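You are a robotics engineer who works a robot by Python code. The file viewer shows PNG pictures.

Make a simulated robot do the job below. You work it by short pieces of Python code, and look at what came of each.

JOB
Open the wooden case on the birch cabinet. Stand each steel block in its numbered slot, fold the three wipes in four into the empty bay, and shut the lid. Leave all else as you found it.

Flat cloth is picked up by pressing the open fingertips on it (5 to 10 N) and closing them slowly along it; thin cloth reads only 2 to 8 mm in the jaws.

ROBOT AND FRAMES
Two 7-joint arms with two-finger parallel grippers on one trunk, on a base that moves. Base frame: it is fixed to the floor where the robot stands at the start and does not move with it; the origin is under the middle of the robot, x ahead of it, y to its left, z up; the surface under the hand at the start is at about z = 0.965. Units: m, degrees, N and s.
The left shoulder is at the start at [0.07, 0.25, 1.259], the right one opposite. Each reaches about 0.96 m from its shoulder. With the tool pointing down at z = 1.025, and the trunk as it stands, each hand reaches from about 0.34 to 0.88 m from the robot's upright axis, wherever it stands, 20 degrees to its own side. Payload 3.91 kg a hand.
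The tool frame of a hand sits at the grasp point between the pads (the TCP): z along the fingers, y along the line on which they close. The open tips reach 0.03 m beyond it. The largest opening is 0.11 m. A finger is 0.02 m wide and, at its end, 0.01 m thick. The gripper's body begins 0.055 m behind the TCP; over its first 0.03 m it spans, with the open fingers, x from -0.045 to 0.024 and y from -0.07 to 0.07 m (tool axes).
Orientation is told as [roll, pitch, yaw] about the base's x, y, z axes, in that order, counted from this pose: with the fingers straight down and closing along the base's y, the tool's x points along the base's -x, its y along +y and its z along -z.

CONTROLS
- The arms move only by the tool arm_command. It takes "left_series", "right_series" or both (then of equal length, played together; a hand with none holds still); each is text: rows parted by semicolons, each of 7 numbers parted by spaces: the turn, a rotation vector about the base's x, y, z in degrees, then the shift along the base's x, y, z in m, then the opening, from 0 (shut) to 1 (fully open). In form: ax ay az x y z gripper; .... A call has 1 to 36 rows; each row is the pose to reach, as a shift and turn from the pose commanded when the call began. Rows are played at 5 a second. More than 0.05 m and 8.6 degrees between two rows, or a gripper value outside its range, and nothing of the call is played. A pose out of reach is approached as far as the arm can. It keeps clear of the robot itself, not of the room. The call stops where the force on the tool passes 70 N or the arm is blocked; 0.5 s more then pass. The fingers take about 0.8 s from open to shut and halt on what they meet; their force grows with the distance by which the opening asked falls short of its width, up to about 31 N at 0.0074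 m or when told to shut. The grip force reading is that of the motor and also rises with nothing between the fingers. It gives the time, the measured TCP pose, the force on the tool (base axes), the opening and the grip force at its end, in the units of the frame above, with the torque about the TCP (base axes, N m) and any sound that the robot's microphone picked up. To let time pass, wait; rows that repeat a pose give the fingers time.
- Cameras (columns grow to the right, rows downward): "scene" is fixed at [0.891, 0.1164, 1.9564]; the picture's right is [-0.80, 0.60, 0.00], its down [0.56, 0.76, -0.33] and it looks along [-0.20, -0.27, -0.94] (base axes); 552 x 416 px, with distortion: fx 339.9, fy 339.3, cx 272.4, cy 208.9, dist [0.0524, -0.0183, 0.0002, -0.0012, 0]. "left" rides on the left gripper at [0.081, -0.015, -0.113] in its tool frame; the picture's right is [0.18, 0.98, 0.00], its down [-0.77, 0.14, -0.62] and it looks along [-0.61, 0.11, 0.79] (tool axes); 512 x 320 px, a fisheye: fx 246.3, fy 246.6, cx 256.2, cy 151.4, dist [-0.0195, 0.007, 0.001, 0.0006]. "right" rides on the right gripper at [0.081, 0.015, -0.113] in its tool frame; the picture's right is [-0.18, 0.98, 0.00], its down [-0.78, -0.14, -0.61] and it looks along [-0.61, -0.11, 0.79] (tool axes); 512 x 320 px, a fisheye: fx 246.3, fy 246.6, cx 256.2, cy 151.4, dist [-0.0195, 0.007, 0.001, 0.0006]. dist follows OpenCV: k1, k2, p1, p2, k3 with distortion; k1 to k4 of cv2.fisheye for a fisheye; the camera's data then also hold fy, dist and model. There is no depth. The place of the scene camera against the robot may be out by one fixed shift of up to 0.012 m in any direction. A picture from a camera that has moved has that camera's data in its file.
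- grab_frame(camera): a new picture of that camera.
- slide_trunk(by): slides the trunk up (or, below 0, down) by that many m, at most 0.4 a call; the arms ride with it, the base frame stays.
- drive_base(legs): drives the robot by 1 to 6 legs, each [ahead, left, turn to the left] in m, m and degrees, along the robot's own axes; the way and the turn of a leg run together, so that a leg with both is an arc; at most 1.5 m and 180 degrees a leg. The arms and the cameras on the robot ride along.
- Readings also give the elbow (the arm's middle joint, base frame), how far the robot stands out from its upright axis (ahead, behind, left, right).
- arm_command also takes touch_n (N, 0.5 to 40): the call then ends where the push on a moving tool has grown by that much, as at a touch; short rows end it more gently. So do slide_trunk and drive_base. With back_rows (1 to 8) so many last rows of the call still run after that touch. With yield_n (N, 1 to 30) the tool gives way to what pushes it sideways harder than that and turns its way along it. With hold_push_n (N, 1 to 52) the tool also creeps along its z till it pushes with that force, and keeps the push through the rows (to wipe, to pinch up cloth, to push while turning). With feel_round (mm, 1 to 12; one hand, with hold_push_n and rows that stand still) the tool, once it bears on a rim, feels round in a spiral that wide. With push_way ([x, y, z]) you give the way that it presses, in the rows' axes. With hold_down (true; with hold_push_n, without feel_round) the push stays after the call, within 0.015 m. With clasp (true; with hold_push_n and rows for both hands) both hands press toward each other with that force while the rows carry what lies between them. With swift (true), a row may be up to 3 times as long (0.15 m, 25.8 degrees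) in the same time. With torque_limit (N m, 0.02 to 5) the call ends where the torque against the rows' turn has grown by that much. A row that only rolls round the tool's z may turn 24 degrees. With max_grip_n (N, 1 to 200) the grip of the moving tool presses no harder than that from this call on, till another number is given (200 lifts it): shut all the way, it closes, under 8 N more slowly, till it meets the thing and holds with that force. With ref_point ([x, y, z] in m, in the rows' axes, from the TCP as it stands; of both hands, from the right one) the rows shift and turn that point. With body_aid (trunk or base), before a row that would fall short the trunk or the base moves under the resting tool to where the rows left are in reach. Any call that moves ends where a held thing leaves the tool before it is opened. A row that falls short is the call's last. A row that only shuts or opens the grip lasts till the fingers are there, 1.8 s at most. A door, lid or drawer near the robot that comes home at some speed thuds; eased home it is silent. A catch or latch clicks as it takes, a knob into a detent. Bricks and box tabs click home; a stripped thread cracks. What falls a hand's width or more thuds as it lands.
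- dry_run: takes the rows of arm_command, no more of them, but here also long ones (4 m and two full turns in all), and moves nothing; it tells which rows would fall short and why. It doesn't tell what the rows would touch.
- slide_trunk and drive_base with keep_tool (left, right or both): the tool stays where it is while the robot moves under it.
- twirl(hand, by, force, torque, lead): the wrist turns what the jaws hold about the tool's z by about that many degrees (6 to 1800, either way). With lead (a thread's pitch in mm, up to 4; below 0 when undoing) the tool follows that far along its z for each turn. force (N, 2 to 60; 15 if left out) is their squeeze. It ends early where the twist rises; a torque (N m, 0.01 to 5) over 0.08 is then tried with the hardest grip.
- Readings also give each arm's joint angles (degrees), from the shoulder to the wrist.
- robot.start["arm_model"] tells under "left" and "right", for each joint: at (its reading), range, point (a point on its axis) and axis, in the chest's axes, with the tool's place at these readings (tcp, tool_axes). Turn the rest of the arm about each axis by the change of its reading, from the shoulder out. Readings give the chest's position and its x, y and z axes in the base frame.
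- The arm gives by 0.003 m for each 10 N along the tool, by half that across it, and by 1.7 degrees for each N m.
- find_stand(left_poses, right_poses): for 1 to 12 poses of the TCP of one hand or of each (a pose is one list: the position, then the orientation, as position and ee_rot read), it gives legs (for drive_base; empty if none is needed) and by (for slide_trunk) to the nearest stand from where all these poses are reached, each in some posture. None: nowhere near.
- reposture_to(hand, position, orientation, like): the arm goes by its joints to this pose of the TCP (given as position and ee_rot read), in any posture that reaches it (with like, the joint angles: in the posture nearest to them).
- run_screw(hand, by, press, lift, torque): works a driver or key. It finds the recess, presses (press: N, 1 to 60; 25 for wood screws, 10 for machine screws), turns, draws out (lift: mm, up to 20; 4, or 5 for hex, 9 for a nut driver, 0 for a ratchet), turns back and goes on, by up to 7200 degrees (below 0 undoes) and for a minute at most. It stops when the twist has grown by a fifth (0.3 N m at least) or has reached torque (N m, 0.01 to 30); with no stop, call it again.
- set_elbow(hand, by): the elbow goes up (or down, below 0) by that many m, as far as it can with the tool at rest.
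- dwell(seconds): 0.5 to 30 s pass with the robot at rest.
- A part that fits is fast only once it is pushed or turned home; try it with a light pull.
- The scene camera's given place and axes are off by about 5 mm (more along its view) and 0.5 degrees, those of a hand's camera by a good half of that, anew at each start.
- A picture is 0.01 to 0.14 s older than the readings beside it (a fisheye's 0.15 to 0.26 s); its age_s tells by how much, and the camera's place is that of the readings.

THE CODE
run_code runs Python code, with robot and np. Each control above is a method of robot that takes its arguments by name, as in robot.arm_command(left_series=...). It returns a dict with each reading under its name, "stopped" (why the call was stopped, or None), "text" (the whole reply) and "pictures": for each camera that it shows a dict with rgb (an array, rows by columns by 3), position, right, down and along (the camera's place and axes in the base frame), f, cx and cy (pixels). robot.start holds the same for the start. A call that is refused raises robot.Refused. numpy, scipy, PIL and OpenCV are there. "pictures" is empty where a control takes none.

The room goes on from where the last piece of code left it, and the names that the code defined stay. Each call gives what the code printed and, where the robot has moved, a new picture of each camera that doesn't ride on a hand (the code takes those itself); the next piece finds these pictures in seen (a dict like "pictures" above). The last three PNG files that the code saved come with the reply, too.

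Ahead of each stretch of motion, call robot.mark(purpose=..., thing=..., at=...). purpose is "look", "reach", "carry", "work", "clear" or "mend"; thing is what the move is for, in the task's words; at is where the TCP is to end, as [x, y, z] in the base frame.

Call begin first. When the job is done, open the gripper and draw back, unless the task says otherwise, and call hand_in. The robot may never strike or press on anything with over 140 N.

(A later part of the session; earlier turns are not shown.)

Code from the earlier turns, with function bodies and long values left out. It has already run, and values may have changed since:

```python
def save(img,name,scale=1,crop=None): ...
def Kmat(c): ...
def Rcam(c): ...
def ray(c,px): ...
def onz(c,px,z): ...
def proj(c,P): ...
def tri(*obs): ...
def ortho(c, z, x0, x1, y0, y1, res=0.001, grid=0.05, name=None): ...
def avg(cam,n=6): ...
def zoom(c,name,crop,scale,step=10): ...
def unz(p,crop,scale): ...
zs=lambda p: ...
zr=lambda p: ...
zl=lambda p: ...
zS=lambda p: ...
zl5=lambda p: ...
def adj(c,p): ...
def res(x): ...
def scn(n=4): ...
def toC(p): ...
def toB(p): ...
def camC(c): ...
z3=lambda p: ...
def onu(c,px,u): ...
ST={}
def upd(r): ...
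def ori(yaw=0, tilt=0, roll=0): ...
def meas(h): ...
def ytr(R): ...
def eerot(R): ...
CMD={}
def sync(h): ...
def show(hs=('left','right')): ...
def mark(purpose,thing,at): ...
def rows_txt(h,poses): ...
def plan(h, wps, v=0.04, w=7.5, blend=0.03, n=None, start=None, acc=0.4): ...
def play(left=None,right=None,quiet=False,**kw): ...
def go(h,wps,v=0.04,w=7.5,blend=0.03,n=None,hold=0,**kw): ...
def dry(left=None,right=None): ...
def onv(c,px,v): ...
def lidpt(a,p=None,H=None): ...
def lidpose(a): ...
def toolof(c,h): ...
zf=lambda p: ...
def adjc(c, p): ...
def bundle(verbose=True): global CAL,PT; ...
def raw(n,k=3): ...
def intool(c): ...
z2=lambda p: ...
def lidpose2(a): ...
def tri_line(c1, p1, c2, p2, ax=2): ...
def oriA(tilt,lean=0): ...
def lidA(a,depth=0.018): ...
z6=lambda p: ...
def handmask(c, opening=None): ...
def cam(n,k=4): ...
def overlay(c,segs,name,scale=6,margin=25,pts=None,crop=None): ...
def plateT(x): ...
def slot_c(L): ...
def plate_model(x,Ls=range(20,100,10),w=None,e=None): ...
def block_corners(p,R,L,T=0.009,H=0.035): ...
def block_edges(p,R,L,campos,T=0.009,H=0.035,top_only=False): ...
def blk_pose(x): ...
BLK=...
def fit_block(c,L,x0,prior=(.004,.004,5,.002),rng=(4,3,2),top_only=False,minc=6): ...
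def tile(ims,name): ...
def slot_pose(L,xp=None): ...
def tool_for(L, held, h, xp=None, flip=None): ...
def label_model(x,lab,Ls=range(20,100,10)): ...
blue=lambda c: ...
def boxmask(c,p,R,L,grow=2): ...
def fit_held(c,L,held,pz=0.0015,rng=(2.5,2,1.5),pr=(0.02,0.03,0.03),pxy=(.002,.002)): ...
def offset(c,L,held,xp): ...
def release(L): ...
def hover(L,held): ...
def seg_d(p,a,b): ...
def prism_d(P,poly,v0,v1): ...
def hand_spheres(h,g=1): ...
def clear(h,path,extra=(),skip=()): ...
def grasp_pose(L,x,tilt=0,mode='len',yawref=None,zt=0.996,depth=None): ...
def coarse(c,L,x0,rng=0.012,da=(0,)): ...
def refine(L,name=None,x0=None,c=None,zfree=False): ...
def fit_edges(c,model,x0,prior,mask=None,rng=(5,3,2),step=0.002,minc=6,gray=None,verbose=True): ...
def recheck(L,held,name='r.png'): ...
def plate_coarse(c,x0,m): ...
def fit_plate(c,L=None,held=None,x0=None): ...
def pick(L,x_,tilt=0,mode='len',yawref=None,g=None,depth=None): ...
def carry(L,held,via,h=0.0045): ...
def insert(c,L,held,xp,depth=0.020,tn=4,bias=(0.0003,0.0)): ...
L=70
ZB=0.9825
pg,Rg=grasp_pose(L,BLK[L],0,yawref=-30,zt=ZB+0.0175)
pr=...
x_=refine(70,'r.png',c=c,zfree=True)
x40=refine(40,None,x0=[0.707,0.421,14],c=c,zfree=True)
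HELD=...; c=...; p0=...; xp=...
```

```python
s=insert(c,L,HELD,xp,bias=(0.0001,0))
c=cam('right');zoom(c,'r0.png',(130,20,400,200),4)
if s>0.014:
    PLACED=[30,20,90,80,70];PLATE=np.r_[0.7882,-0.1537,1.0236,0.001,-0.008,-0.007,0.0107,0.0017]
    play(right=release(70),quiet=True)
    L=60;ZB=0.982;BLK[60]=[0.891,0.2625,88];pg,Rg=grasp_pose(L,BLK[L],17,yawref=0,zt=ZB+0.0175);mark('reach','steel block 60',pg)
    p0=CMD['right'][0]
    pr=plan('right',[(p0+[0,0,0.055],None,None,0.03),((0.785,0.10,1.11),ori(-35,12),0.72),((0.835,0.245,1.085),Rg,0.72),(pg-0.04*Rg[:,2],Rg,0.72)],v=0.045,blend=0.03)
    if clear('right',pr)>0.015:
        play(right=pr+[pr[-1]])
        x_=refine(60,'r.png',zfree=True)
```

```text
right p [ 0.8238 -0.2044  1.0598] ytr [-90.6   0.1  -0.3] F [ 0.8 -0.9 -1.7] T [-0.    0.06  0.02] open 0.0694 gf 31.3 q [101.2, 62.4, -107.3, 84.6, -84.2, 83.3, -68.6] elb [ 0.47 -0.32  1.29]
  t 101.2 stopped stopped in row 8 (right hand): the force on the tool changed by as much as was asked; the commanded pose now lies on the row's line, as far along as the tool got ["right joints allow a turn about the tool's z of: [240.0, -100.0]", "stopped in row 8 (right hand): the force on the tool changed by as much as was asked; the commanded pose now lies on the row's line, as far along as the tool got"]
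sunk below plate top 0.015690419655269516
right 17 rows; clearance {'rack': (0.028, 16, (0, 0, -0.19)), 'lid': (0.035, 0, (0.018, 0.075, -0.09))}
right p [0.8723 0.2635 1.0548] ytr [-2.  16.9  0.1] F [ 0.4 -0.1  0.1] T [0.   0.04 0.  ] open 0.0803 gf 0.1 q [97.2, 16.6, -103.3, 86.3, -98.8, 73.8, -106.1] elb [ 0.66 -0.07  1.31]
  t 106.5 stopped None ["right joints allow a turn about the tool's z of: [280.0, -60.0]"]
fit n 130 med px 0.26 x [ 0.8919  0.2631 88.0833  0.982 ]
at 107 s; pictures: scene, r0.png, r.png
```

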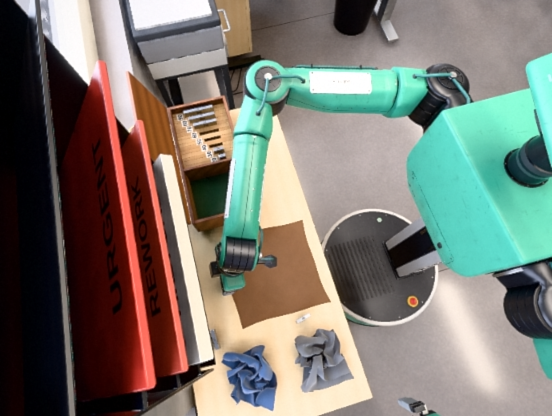

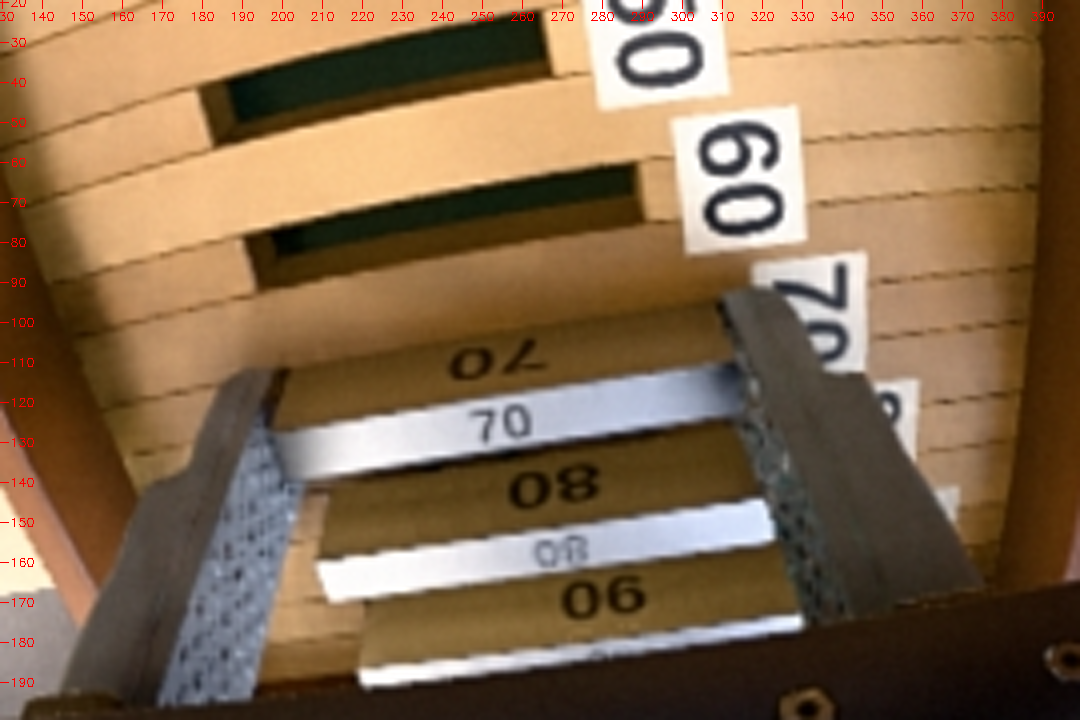

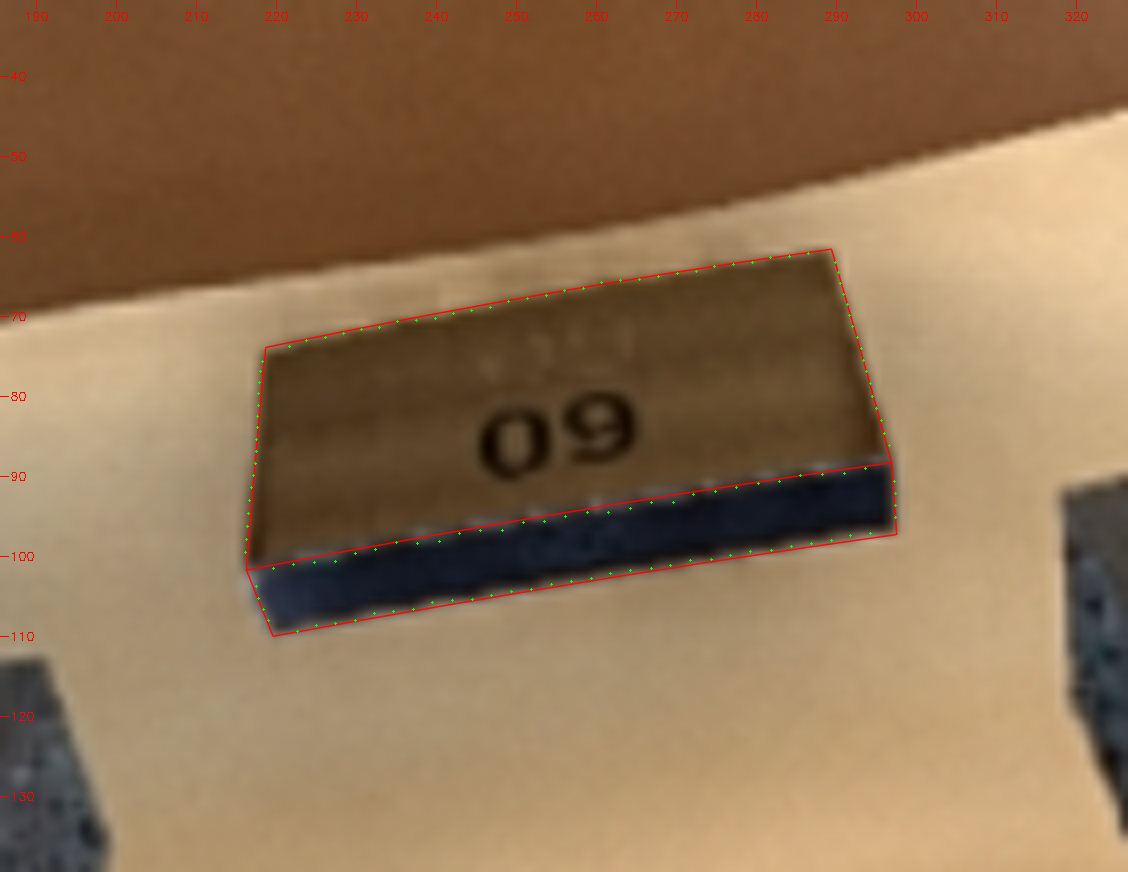

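```python
HELD=pick(60,x_,17,yawref=0,g=0.68)
if 0.057<ST['right_opening']<0.061:
    p0=CMD['right'][0]
    c,HELD,xp=carry(60,HELD,[(p0+[-0.02,-0.002,0.05],None,None,0.03),((0.795,0.17,1.12),ori(-30,17),None),((0.79,0.02,1.122),ori(-68,17),None)])
```

```text
right p [0.8842 0.2632 1.0158] ytr [-2.  16.6 -0.1] F [-0.3 -0.   0.1] T [ 0.02 -0.    0.01] open 0.0595 gf 30.9 q [93.9, 15.3, -104.7, 82.8, -100.8, 71.2, -107.4] elb [ 0.66 -0.06  1.28]
  t 108.6 stopped None ["right joints allow a turn about the tool's z of: [310.0, -60.0]"]
expected in tool [0.0023 0.0002 0.0346]
fit n 191 med px 0.25 x [ 0.0003 -0.0003 -0.0006  0.0013  0.0005 -0.0066]
held [ 0.0026 -0.0007  0.034 ] [ 0.0762  0.0299 -0.3784]
right 19 rows; clearance {'rack': (0.031, 1, (0, 0, -0.19)), 'lid': (0.039, 18, (0.018, 0.075, -0.09))}
right p [ 0.8186 -0.1711  1.0787] ytr [-91.1  16.6   0.2] F [ 0.3 -0.1 -1.2] T [ 0.04  0.03 -0.01] open 0.0595 gf 30.9 q [105.6, 57.3, -111.7, 92.3, -95.8, 90.4, -55.4] elb [ 0.5  -0.3   1.32]
  t 113.5 stopped None ["right joints allow a turn about the tool's z of: [230.0, -110.0]"]
fit n 291 med px 0.13 x [ 0.7879 -0.1534  1.0239  0.0052 -0.0134 -0.0075  0.0107  0.0017 -0.0002]
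fit n 175 med px 0.22 x [-0.0002 -0.0001 -0.0001 -0.0002  0.0022  0.0014]
held [ 0.0023 -0.0008  0.0338] offset (array([-0.0003,  0.0002,  0.0039]), array([-0.1483,  0.6279, -0.2325])) | former (array([-0.0002,  0.0003,  0.0037]), array([-0.2719,  0.6616, -0.1598]))
at 114 s; pictures: scene, g.png, r.png
```

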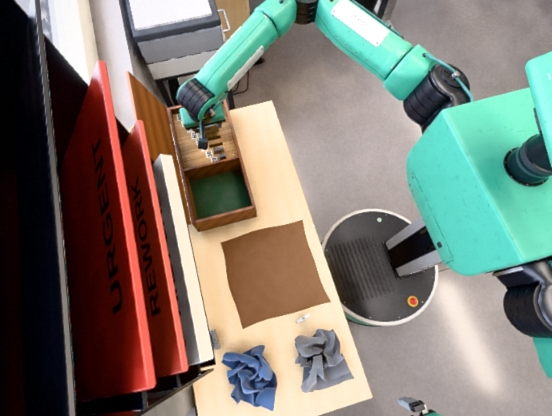

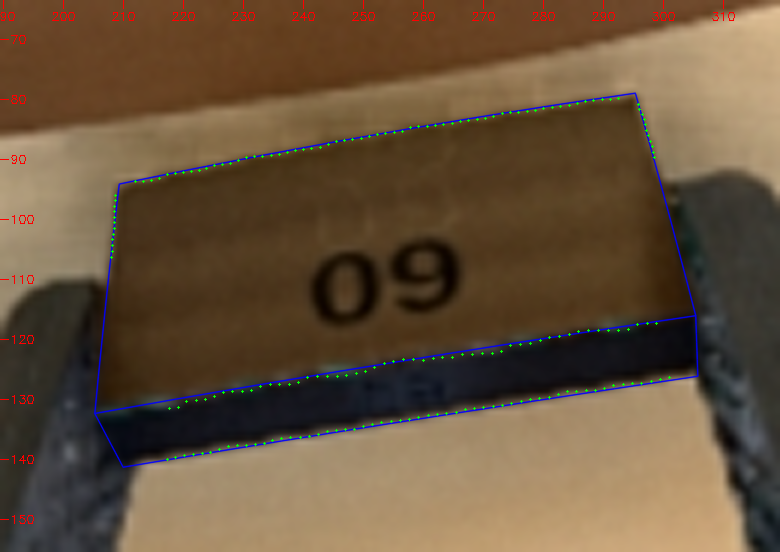

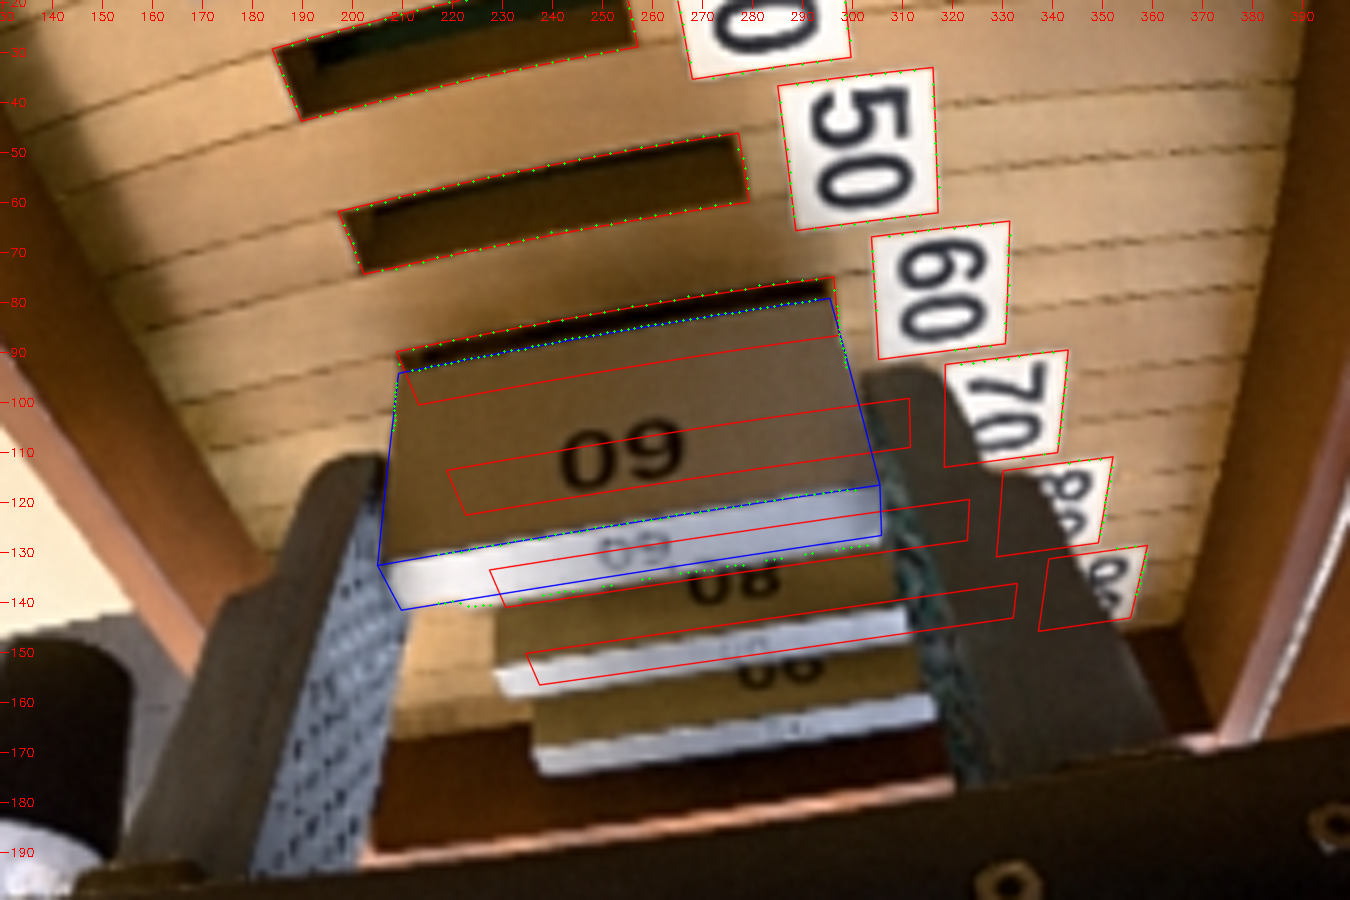

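```python
s=insert(c,L,HELD,xp,bias=(0.0003,0))
c=cam('right');zoom(c,'r0.png',(130,20,400,200),4)
if s>0.0135:
    PLACED=[30,20,90,80,70,60]
    play(right=release(60),quiet=True)
    L=50;ZB=0.9827;BLK[50]=[0.9435,0.408,-86.5];pg,Rg=grasp_pose(L,BLK[L],30,yawref=0,zt=ZB+0.0175);mark('reach','steel block 50',pg)
    p0=CMD['right'][0]
    pr=plan('right',[(p0+[0,0.01,0.055],None,None,0.03),((0.79,0.12,1.11),ori(-35,25),0.6),((0.87,0.37,1.08),Rg,0.6),(pg-0.04*Rg[:,2],Rg,0.6)],v=0.045,blend=0.03)
    if clear('right',pr)>0.015:
        play(right=pr+[pr[-1]])
        c=cam('right');x_=refine(50,'r.png',c=c,zfree=True);V50=c
```

```text
right p [ 0.8192 -0.1714  1.0747] ytr [-91.1  16.6   0.3] F [0.7 0.3 0. ] T [ 0.02 -0.02 -0.01] open 0.0595 gf 30.6 q [105.2, 57.3, -111.7, 92.2, -96.1, 90.0, -55.4] elb [ 0.5  -0.3   1.31]
  t 114.9 stopped stopped in row 4 (right hand): the force on the tool changed by as much as was asked; the commanded pose now lies on the row's line, as far along as the tool got ["right joints allow a turn about the tool's z of: [230.0, -110.0]", "stopped in row 4 (right hand): the force on the tool changed by as much as was asked; the commanded pose now lies on the row's line, as far along as the tool got"]
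sunk below plate top 8.59909286672414e-05
at 115 s; pictures: scene, r0.png
```

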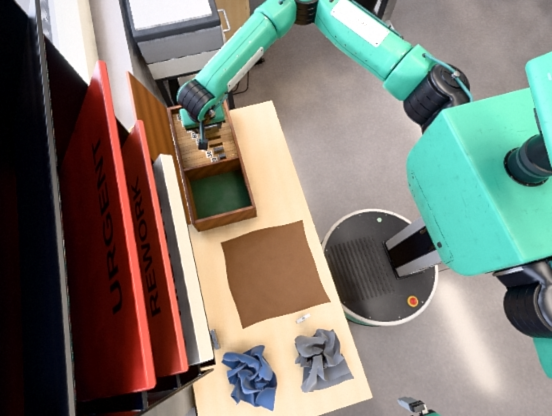

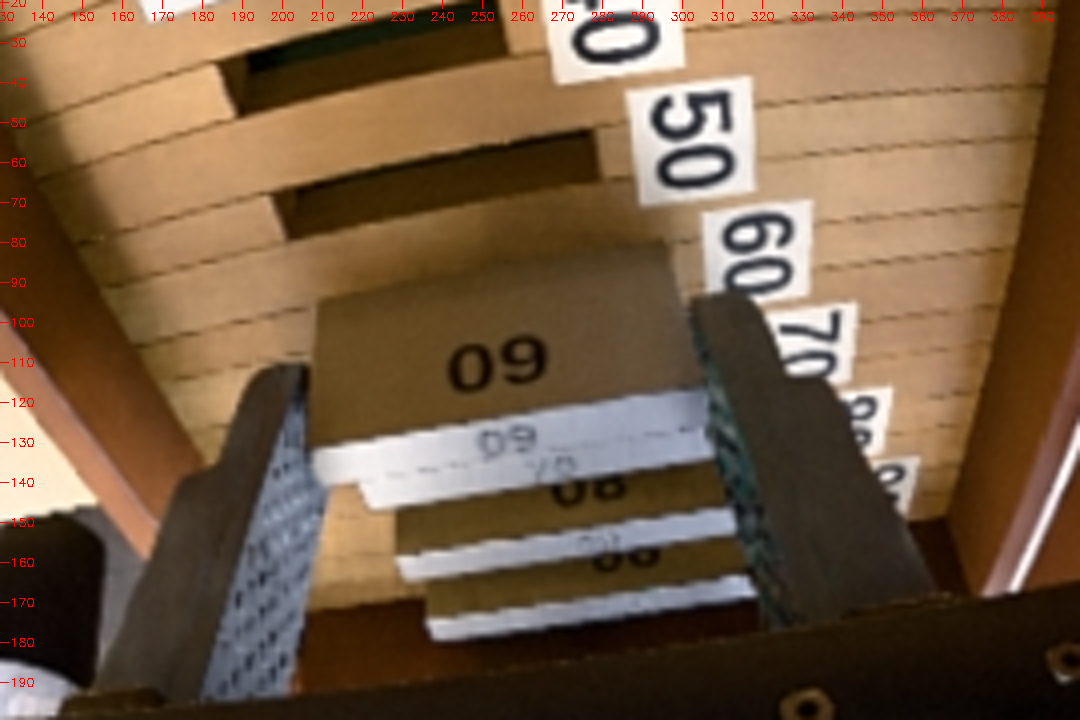

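```python
c,xp=recheck(L,HELD)
im=zoom(c,None,(195,80,245,125),14,5);im2=zoom(c,None,(270,62,320,107),14,5)
tile([np.clip(im*1.8,0,255).astype(np.uint8),np.clip(im2*1.8,0,255).astype(np.uint8)],'r2.png')
h2,sg2,tg2=fit_held(c,L,HELD,pz=0.0005,pr=(0.01,0.01,0.02),pxy=(.001,.0005));print(h2[0],offset(c,L,h2,xp))
```

```text
fit n 259 med px 0.14 x [ 0.7882 -0.155   1.0242  0.0069 -0.0148 -0.0081  0.0107  0.0017 -0.0002]
offset (array([-0.    ,  0.0015, -0.0004]), array([-0.2491,  0.6122, -0.1707]))
fit n 141 med px 0.25 x [ 0.0003  0.0001 -0.     -0.      0.0015 -0.005 ]
[ 0.0026 -0.0007  0.0338] (array([ 0.0001,  0.0018, -0.0005]), array([-0.1635,  0.6936,  0.1055]))
at 115 s; pictures: r.png, r2.png
```

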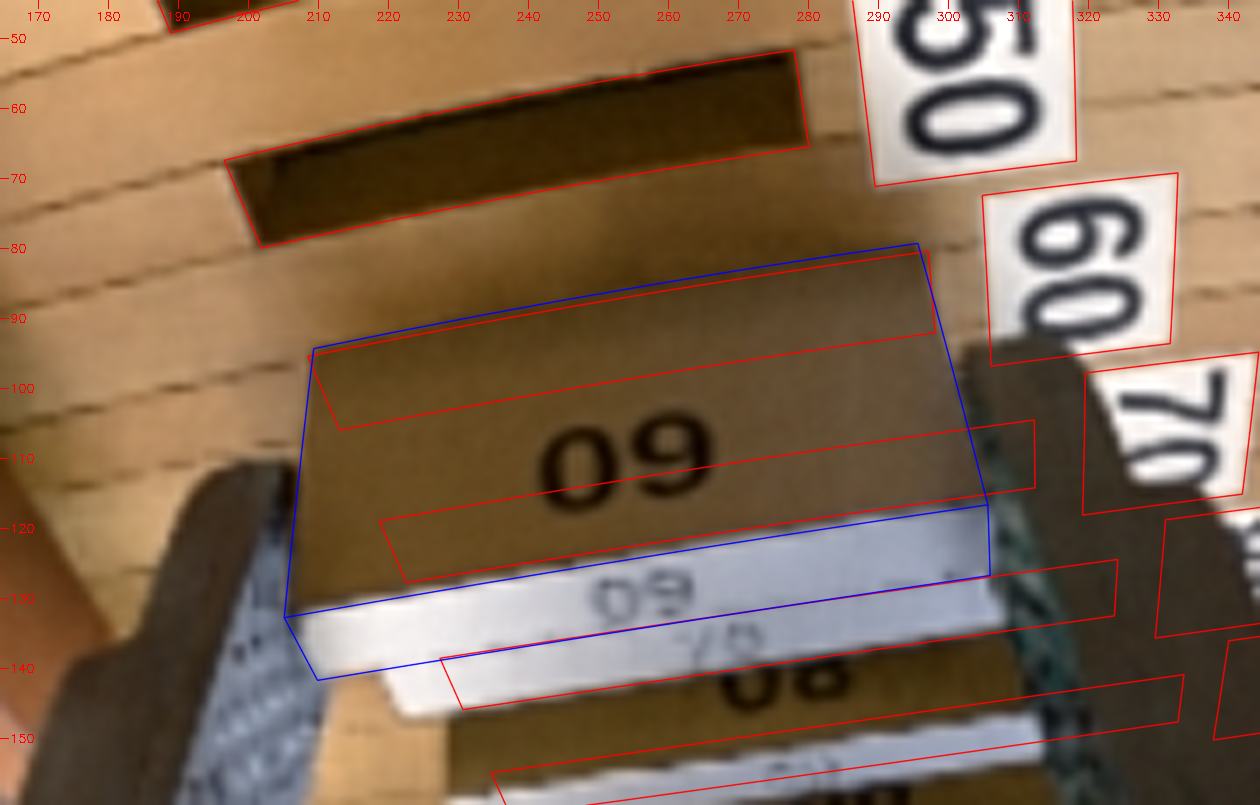

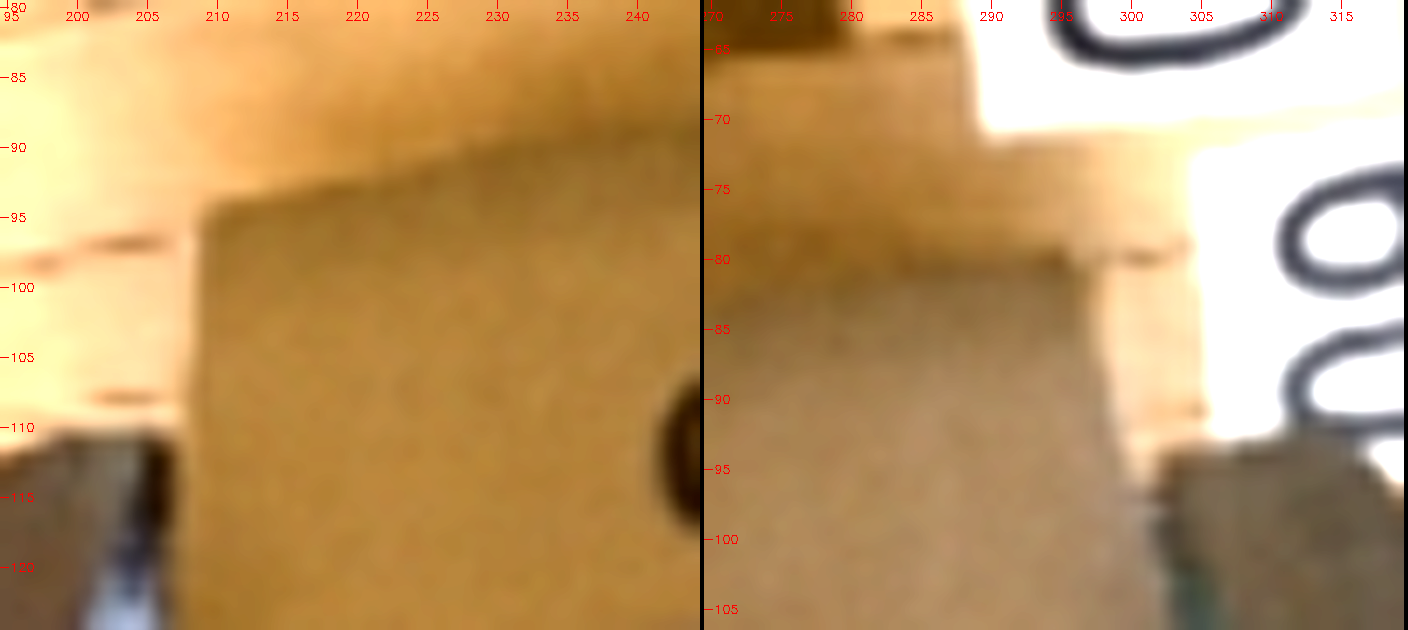

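```python
p,R=CMD['right'];z0=p[2];p1=p+[-0.0002,-0.0016,0]
r=play(right=[(p1-[0,0,d],R,0) for d in (-0.0008,0.0005,0.004,0.009,0.014,0.017,0.0195)],touch_n=4)
s=z0-meas('right')[0][2];print(s)
c=cam('right');zoom(c,'r0.png',(130,20,400,200),4);xp,sg,tg=fit_plate(c,L,HELD);print(offset(c,L,HELD,xp))
```

```text
right p [ 0.8193 -0.1734  1.0596] ytr [-91.   16.7   0.2] F [ 0.3 -1.7  0.4] T [-0.01 -0.01  0.03] open 0.0595 gf 31.3 q [103.7, 57.3, -111.8, 92.0, -97.0, 88.7, -55.1] elb [ 0.5  -0.3   1.31]
  t 116.9 stopped stopped in row 7 (right hand): the force on the tool changed by as much as was asked; the commanded pose now lies on the row's line, as far along as the tool got ["right joints allow a turn about the tool's z of: [230.0, -110.0]", "stopped in row 7 (right hand): the force on the tool changed by as much as was asked; the commanded pose now lies on the row's line, as far along as the tool got"]
0.015099999999999891
fit n 255 med px 0.14 x [ 0.7883 -0.155   1.0243  0.004  -0.0131 -0.0073  0.0107  0.0016 -0.0002]
(array([-0.0003, -0.0007, -0.0156]), array([-0.1806,  0.6105, -0.1432]))
at 117 s; pictures: scene, r0.png
```

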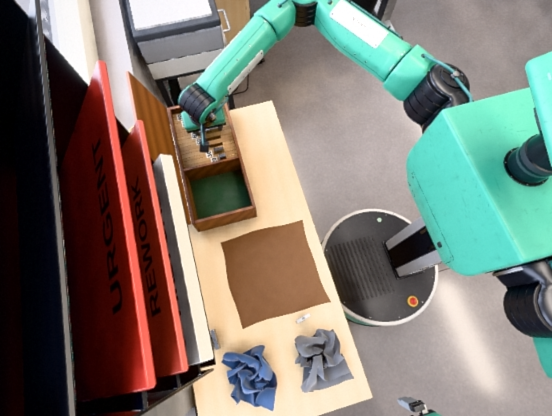

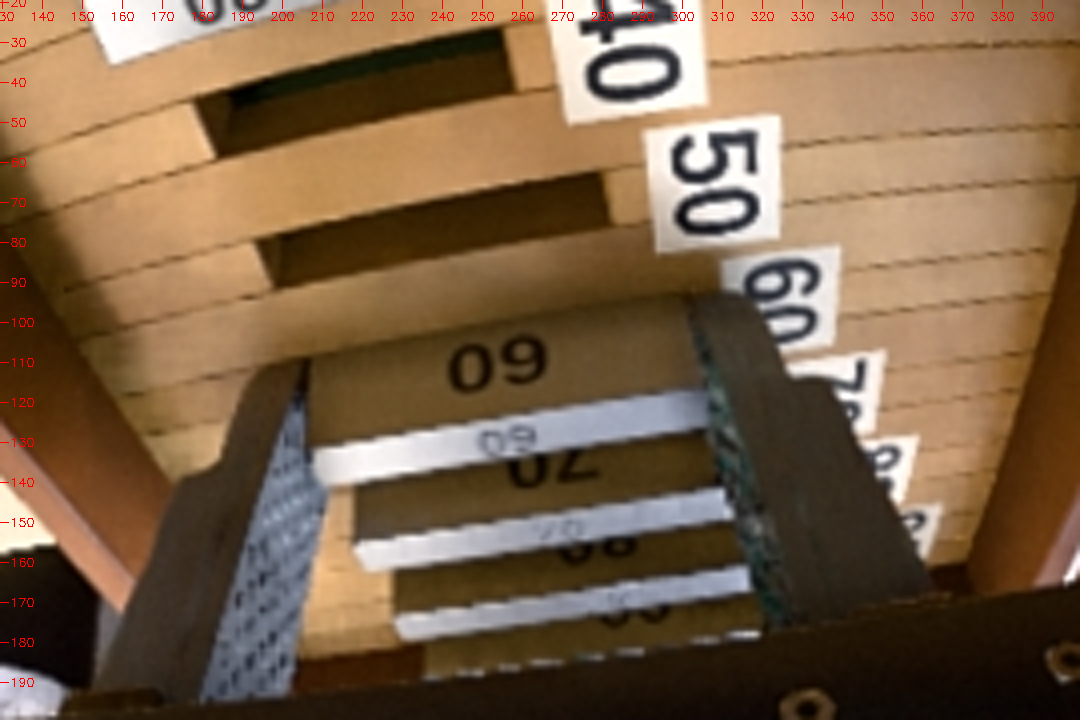

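```python
PLACED=[30,20,90,80,70,60];PLATE[1]=-0.1549
play(right=release(60),quiet=True)
L=50;ZB=0.9827;BLK[50]=[0.9435,0.408,-86.5];pg,Rg=grasp_pose(L,BLK[L],30,yawref=0,zt=ZB+0.0175);mark('reach','steel block 50',pg)
p0=CMD['right'][0]
pr=plan('right',[(p0+[0,0.01,0.055],None,None,0.03),((0.79,0.12,1.11),ori(-35,25),0.6),((0.87,0.37,1.08),Rg,0.6),(pg-0.04*Rg[:,2],Rg,0.6)],v=0.045,blend=0.03)
if clear('right',pr)>0.015:
    play(right=pr+[pr[-1]]*2)
    c=cam('right');x_=refine(50,'r.png',c=c,zfree=True);V50=c;zoom(c,'r2.png',(0,0,512,220),3,20)
```

```text
right 18 rows; clearance {'rack': (0.042, 17, (0, 0, -0.19)), 'lid': (0.038, 0, (0.018, 0.075, -0.09))}
right p [0.9099 0.4074 1.049 ] ytr [ 3.5 29.7  0.1] F [ 0.4 -0.3  0.3] T [0.03 0.07 0.02] open 0.0673 gf 0.0 q [95.5, -2.5, -105.3, 69.6, -108.8, 67.4, -104.4] elb [0.67 0.07 1.29]
  t 121.8 stopped None ["right joints allow a turn about the tool's z of: [300.0, -70.0]"]
fit n 111 med px 0.2 x [  0.9429   0.4089 -85.0478   0.9836]
at 122 s; pictures: scene, r.png, r2.png
```

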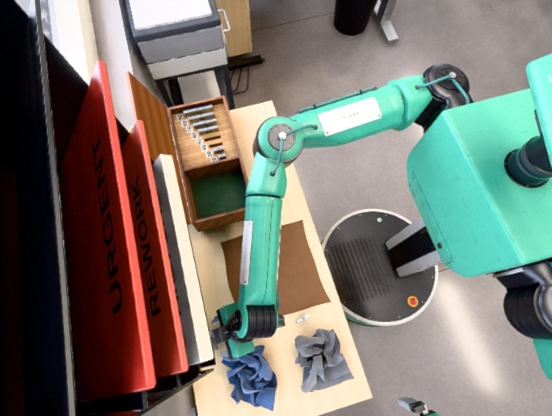

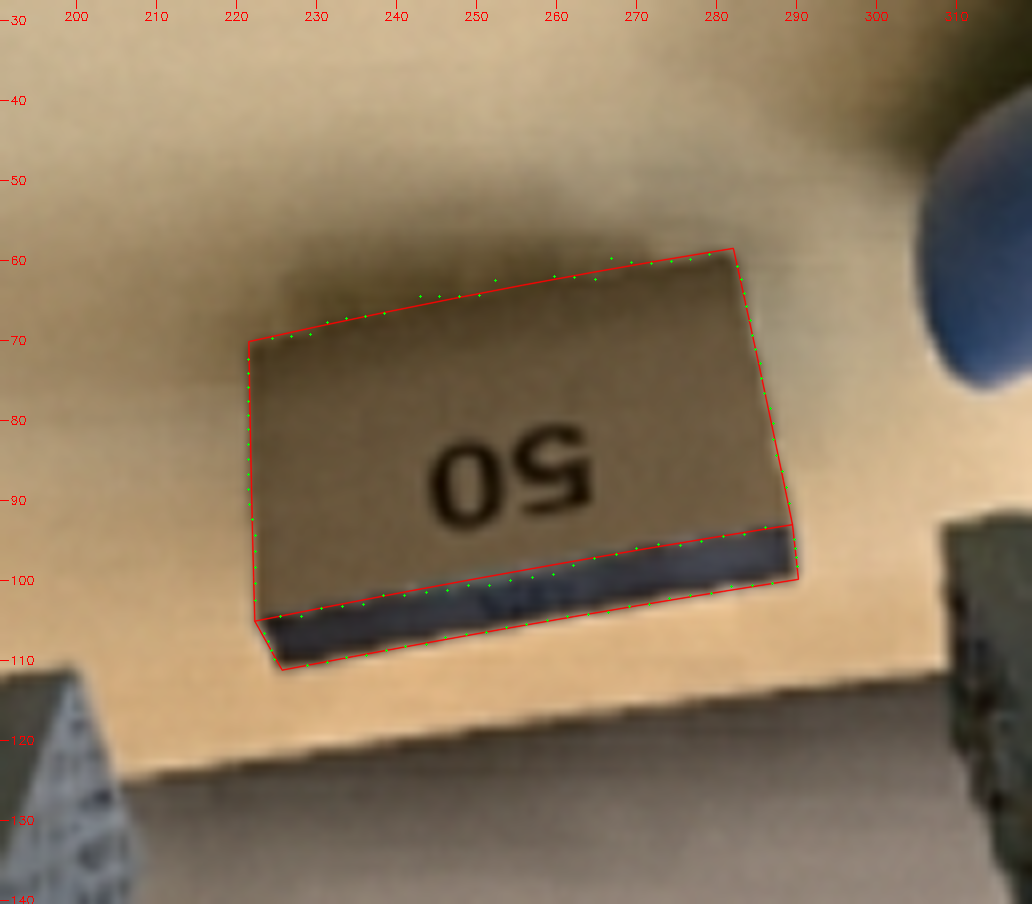

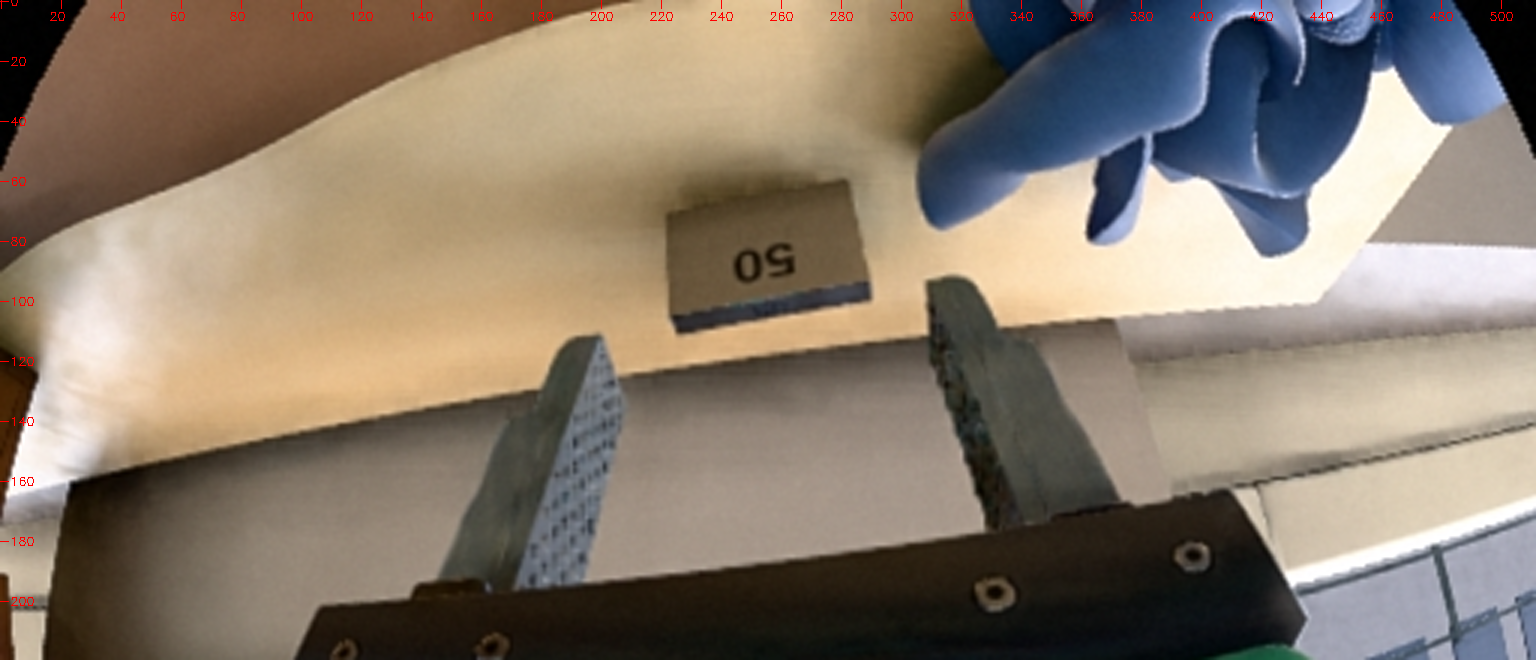

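```python
HELD=pick(50,x_,30,yawref=0,g=0.57)
if 0.047<ST['right_opening']<0.051:
    p0=CMD['right'][0]
    c,HELD,xp=carry(50,HELD,[(p0+[-0.03,-0.004,0.045],None,None,0.03),((0.80,0.20,1.12),ori(-30,30),None),((0.785,0.04,1.122),ori(-68,30),None)],h=0.004)
    upd(robot.dwell(seconds=0.5))
    c,HELD,xp=hover(50,HELD)
```

```text
right p [0.9315 0.4074 1.015 ] ytr [ 5.  29.7 -0.2] F [-0.1 -0.6  1. ] T [-0.11  0.03 -0.02] open 0.0493 gf 31.2 q [92.0, -4.1, -106.6, 63.6, -109.7, 63.8, -108.6] elb [0.67 0.08 1.27]
  t 124.0 stopped None ["right joints allow a turn about the tool's z of: [300.0, -60.0]"]
expected in tool [0.0056 0.0005 0.033 ]
fit n 139 med px 0.26 x [ 0.0002 -0.0002 -0.0007  0.0015  0.0011 -0.0069]
held [ 0.0058 -0.0006  0.0323] [ 0.085   0.066  -0.3926]
right 20 rows; clearance {'rack': (0.044, 1, (0, 0, -0.19)), 'lid': (0.041, 19, (0.018, 0.075, -0.09)), 'case': (0.057, 19, (0.081, 0.015, -0.113))}
right p [ 0.8132 -0.144   1.0761] ytr [-90.6  29.4  -0.2] F [ 0.3  0.  -1. ] T [ 0.02  0.04 -0.02] open 0.0493 gf 30.9 q [105.5, 51.7, -114.3, 96.0, -103.2, 97.2, -47.2] elb [ 0.53 -0.27  1.32]
  t 128.5 stopped None ["right joints allow a turn about the tool's z of: [220.0, -120.0]"]
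fit n 239 med px 0.14 x [ 0.788  -0.1555  1.0244  0.0013 -0.0134 -0.0089  0.011   0.0017 -0.    ]
fit n 163 med px 0.14 x [-0.0003 -0.0001  0.0001  0.0001 -0.0016  0.0039]
held [ 0.0055 -0.0007  0.0324] offset (array([-0.0013,  0.0008,  0.003 ]), array([ 0.1977,  0.93  , -0.0395])) | former (array([-0.0013,  0.0011,  0.0029]), array([0.2902, 1.0341, 0.158 ]))
fit n 226 med px 0.13 x [ 0.7883 -0.1558  1.0248 -0.0004 -0.012  -0.0089  0.0109  0.0017 -0.0001]
fit n 161 med px 0.14 x [-0.0001  0.      0.      0.0002 -0.0014  0.0006]
held [ 0.0054 -0.0007  0.0324] offset (array([-0.0014,  0.001 ,  0.0027]), array([ 0.2135,  0.8447, -0.0699])) | former (array([-0.0014,  0.0011,  0.0027]), array([ 0.2957,  0.851 , -0.0365]))
at 129 s; pictures: scene, g.png, r.png
```

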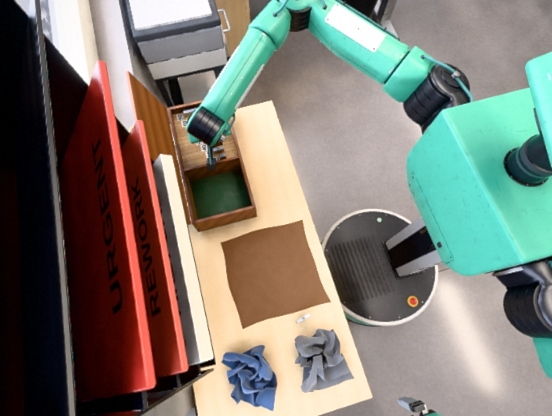

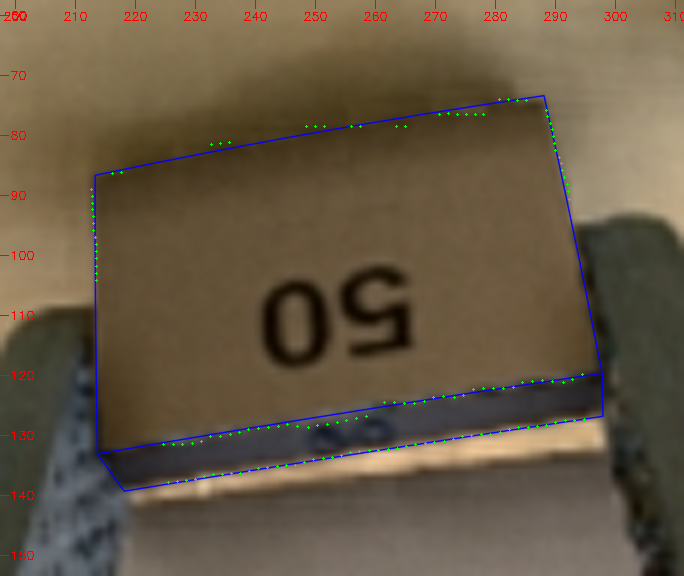

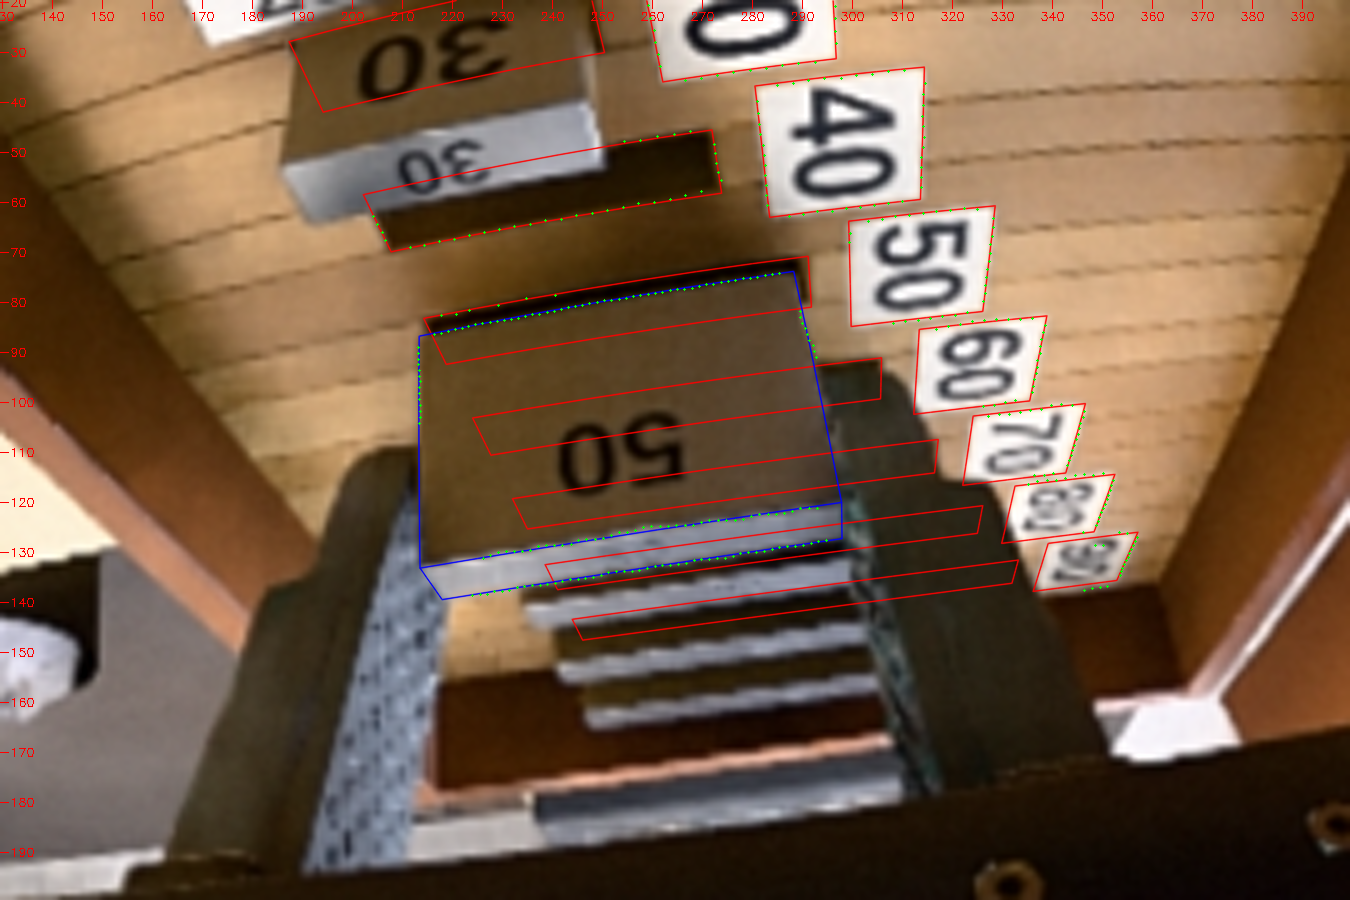

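```python
s=insert(c,L,HELD,xp,bias=(0.0003,0.0002))
c=cam('right');zoom(c,'r0.png',(130,20,400,200),4)
if s>0.0135:
    PLACED=[30,20,90,80,70,60,50]
    play(right=release(50),quiet=True)
    L=40;ZB=0.982;print(BLK[40]);pg,Rg=grasp_pose(L,BLK[L],0,yawref=-80,zt=ZB+0.0175);mark('reach','steel block 40',pg)
    p0=CMD['right'][0]
    pr=plan('right',[(p0+[0,0.01,0.055],None,None,0.03),((0.745,0.17,1.11),ori(-82,12),0.52),((0.71,0.40,1.09),Rg,0.52),(pg-0.04*Rg[:,2],Rg,0.52)],v=0.045,blend=0.03)
    if clear('right',pr)>0.015:
        play(right=pr+[pr[-1]]*1)
        c=cam('right');x_=refine(40,'r.png',c=c,zfree=True);V40=c;zoom(c,'r2.png',(0,0,512,220),3,20)
```

```text
right p [ 0.8151 -0.1451  1.0585] ytr [-90.8  29.5   0.1] F [-0.3  0.5 -0.2] T [ 0.02 -0.02  0.01] open 0.0493 gf 30.7 q [103.8, 51.5, -114.6, 95.5, -104.4, 95.7, -46.5] elb [ 0.53 -0.27  1.32]
  t 131.2 stopped stopped in row 8 (right hand): the force on the tool changed by as much as was asked; the commanded pose now lies on the row's line, as far along as the tool got ["right joints allow a turn about the tool's z of: [220.0, -120.0]", "stopped in row 8 (right hand): the force on the tool changed by as much as was asked; the commanded pose now lies on the row's line, as far along as the tool got"]
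sunk below plate top 0.015015975454749761
[np.float64(0.7065850048679162), np.float64(0.4198774708679293), np.float64(12.95240552219156)]
right 17 rows; clearance {'rack': (0.05, 5, (0, 0, -0.19)), 'lid': (0.039, 0, (0.018, 0.075, -0.09)), 'case': (0.051, 0, (0.081, 0.015, -0.113))}
right p [0.7057 0.4202 1.0549] ytr [-77.1   0.2  -0.1] F [ 0.3 -0.2  0. ] T [0.03 0.04 0.  ] open 0.0573 gf 0.0 q [94.2, -0.4, -96.6, 88.5, -85.7, 83.6, -14.6] elb [0.67 0.05 1.29]
  t 135.6 stopped None ["right joints allow a turn about the tool's z of: [190.0, -150.0]"]
fit n 96 med px 0.18 x [ 0.7049  0.4208 12.936   0.9798]
at 136 s; pictures: scene, r0.png, r.png, r2.png
```

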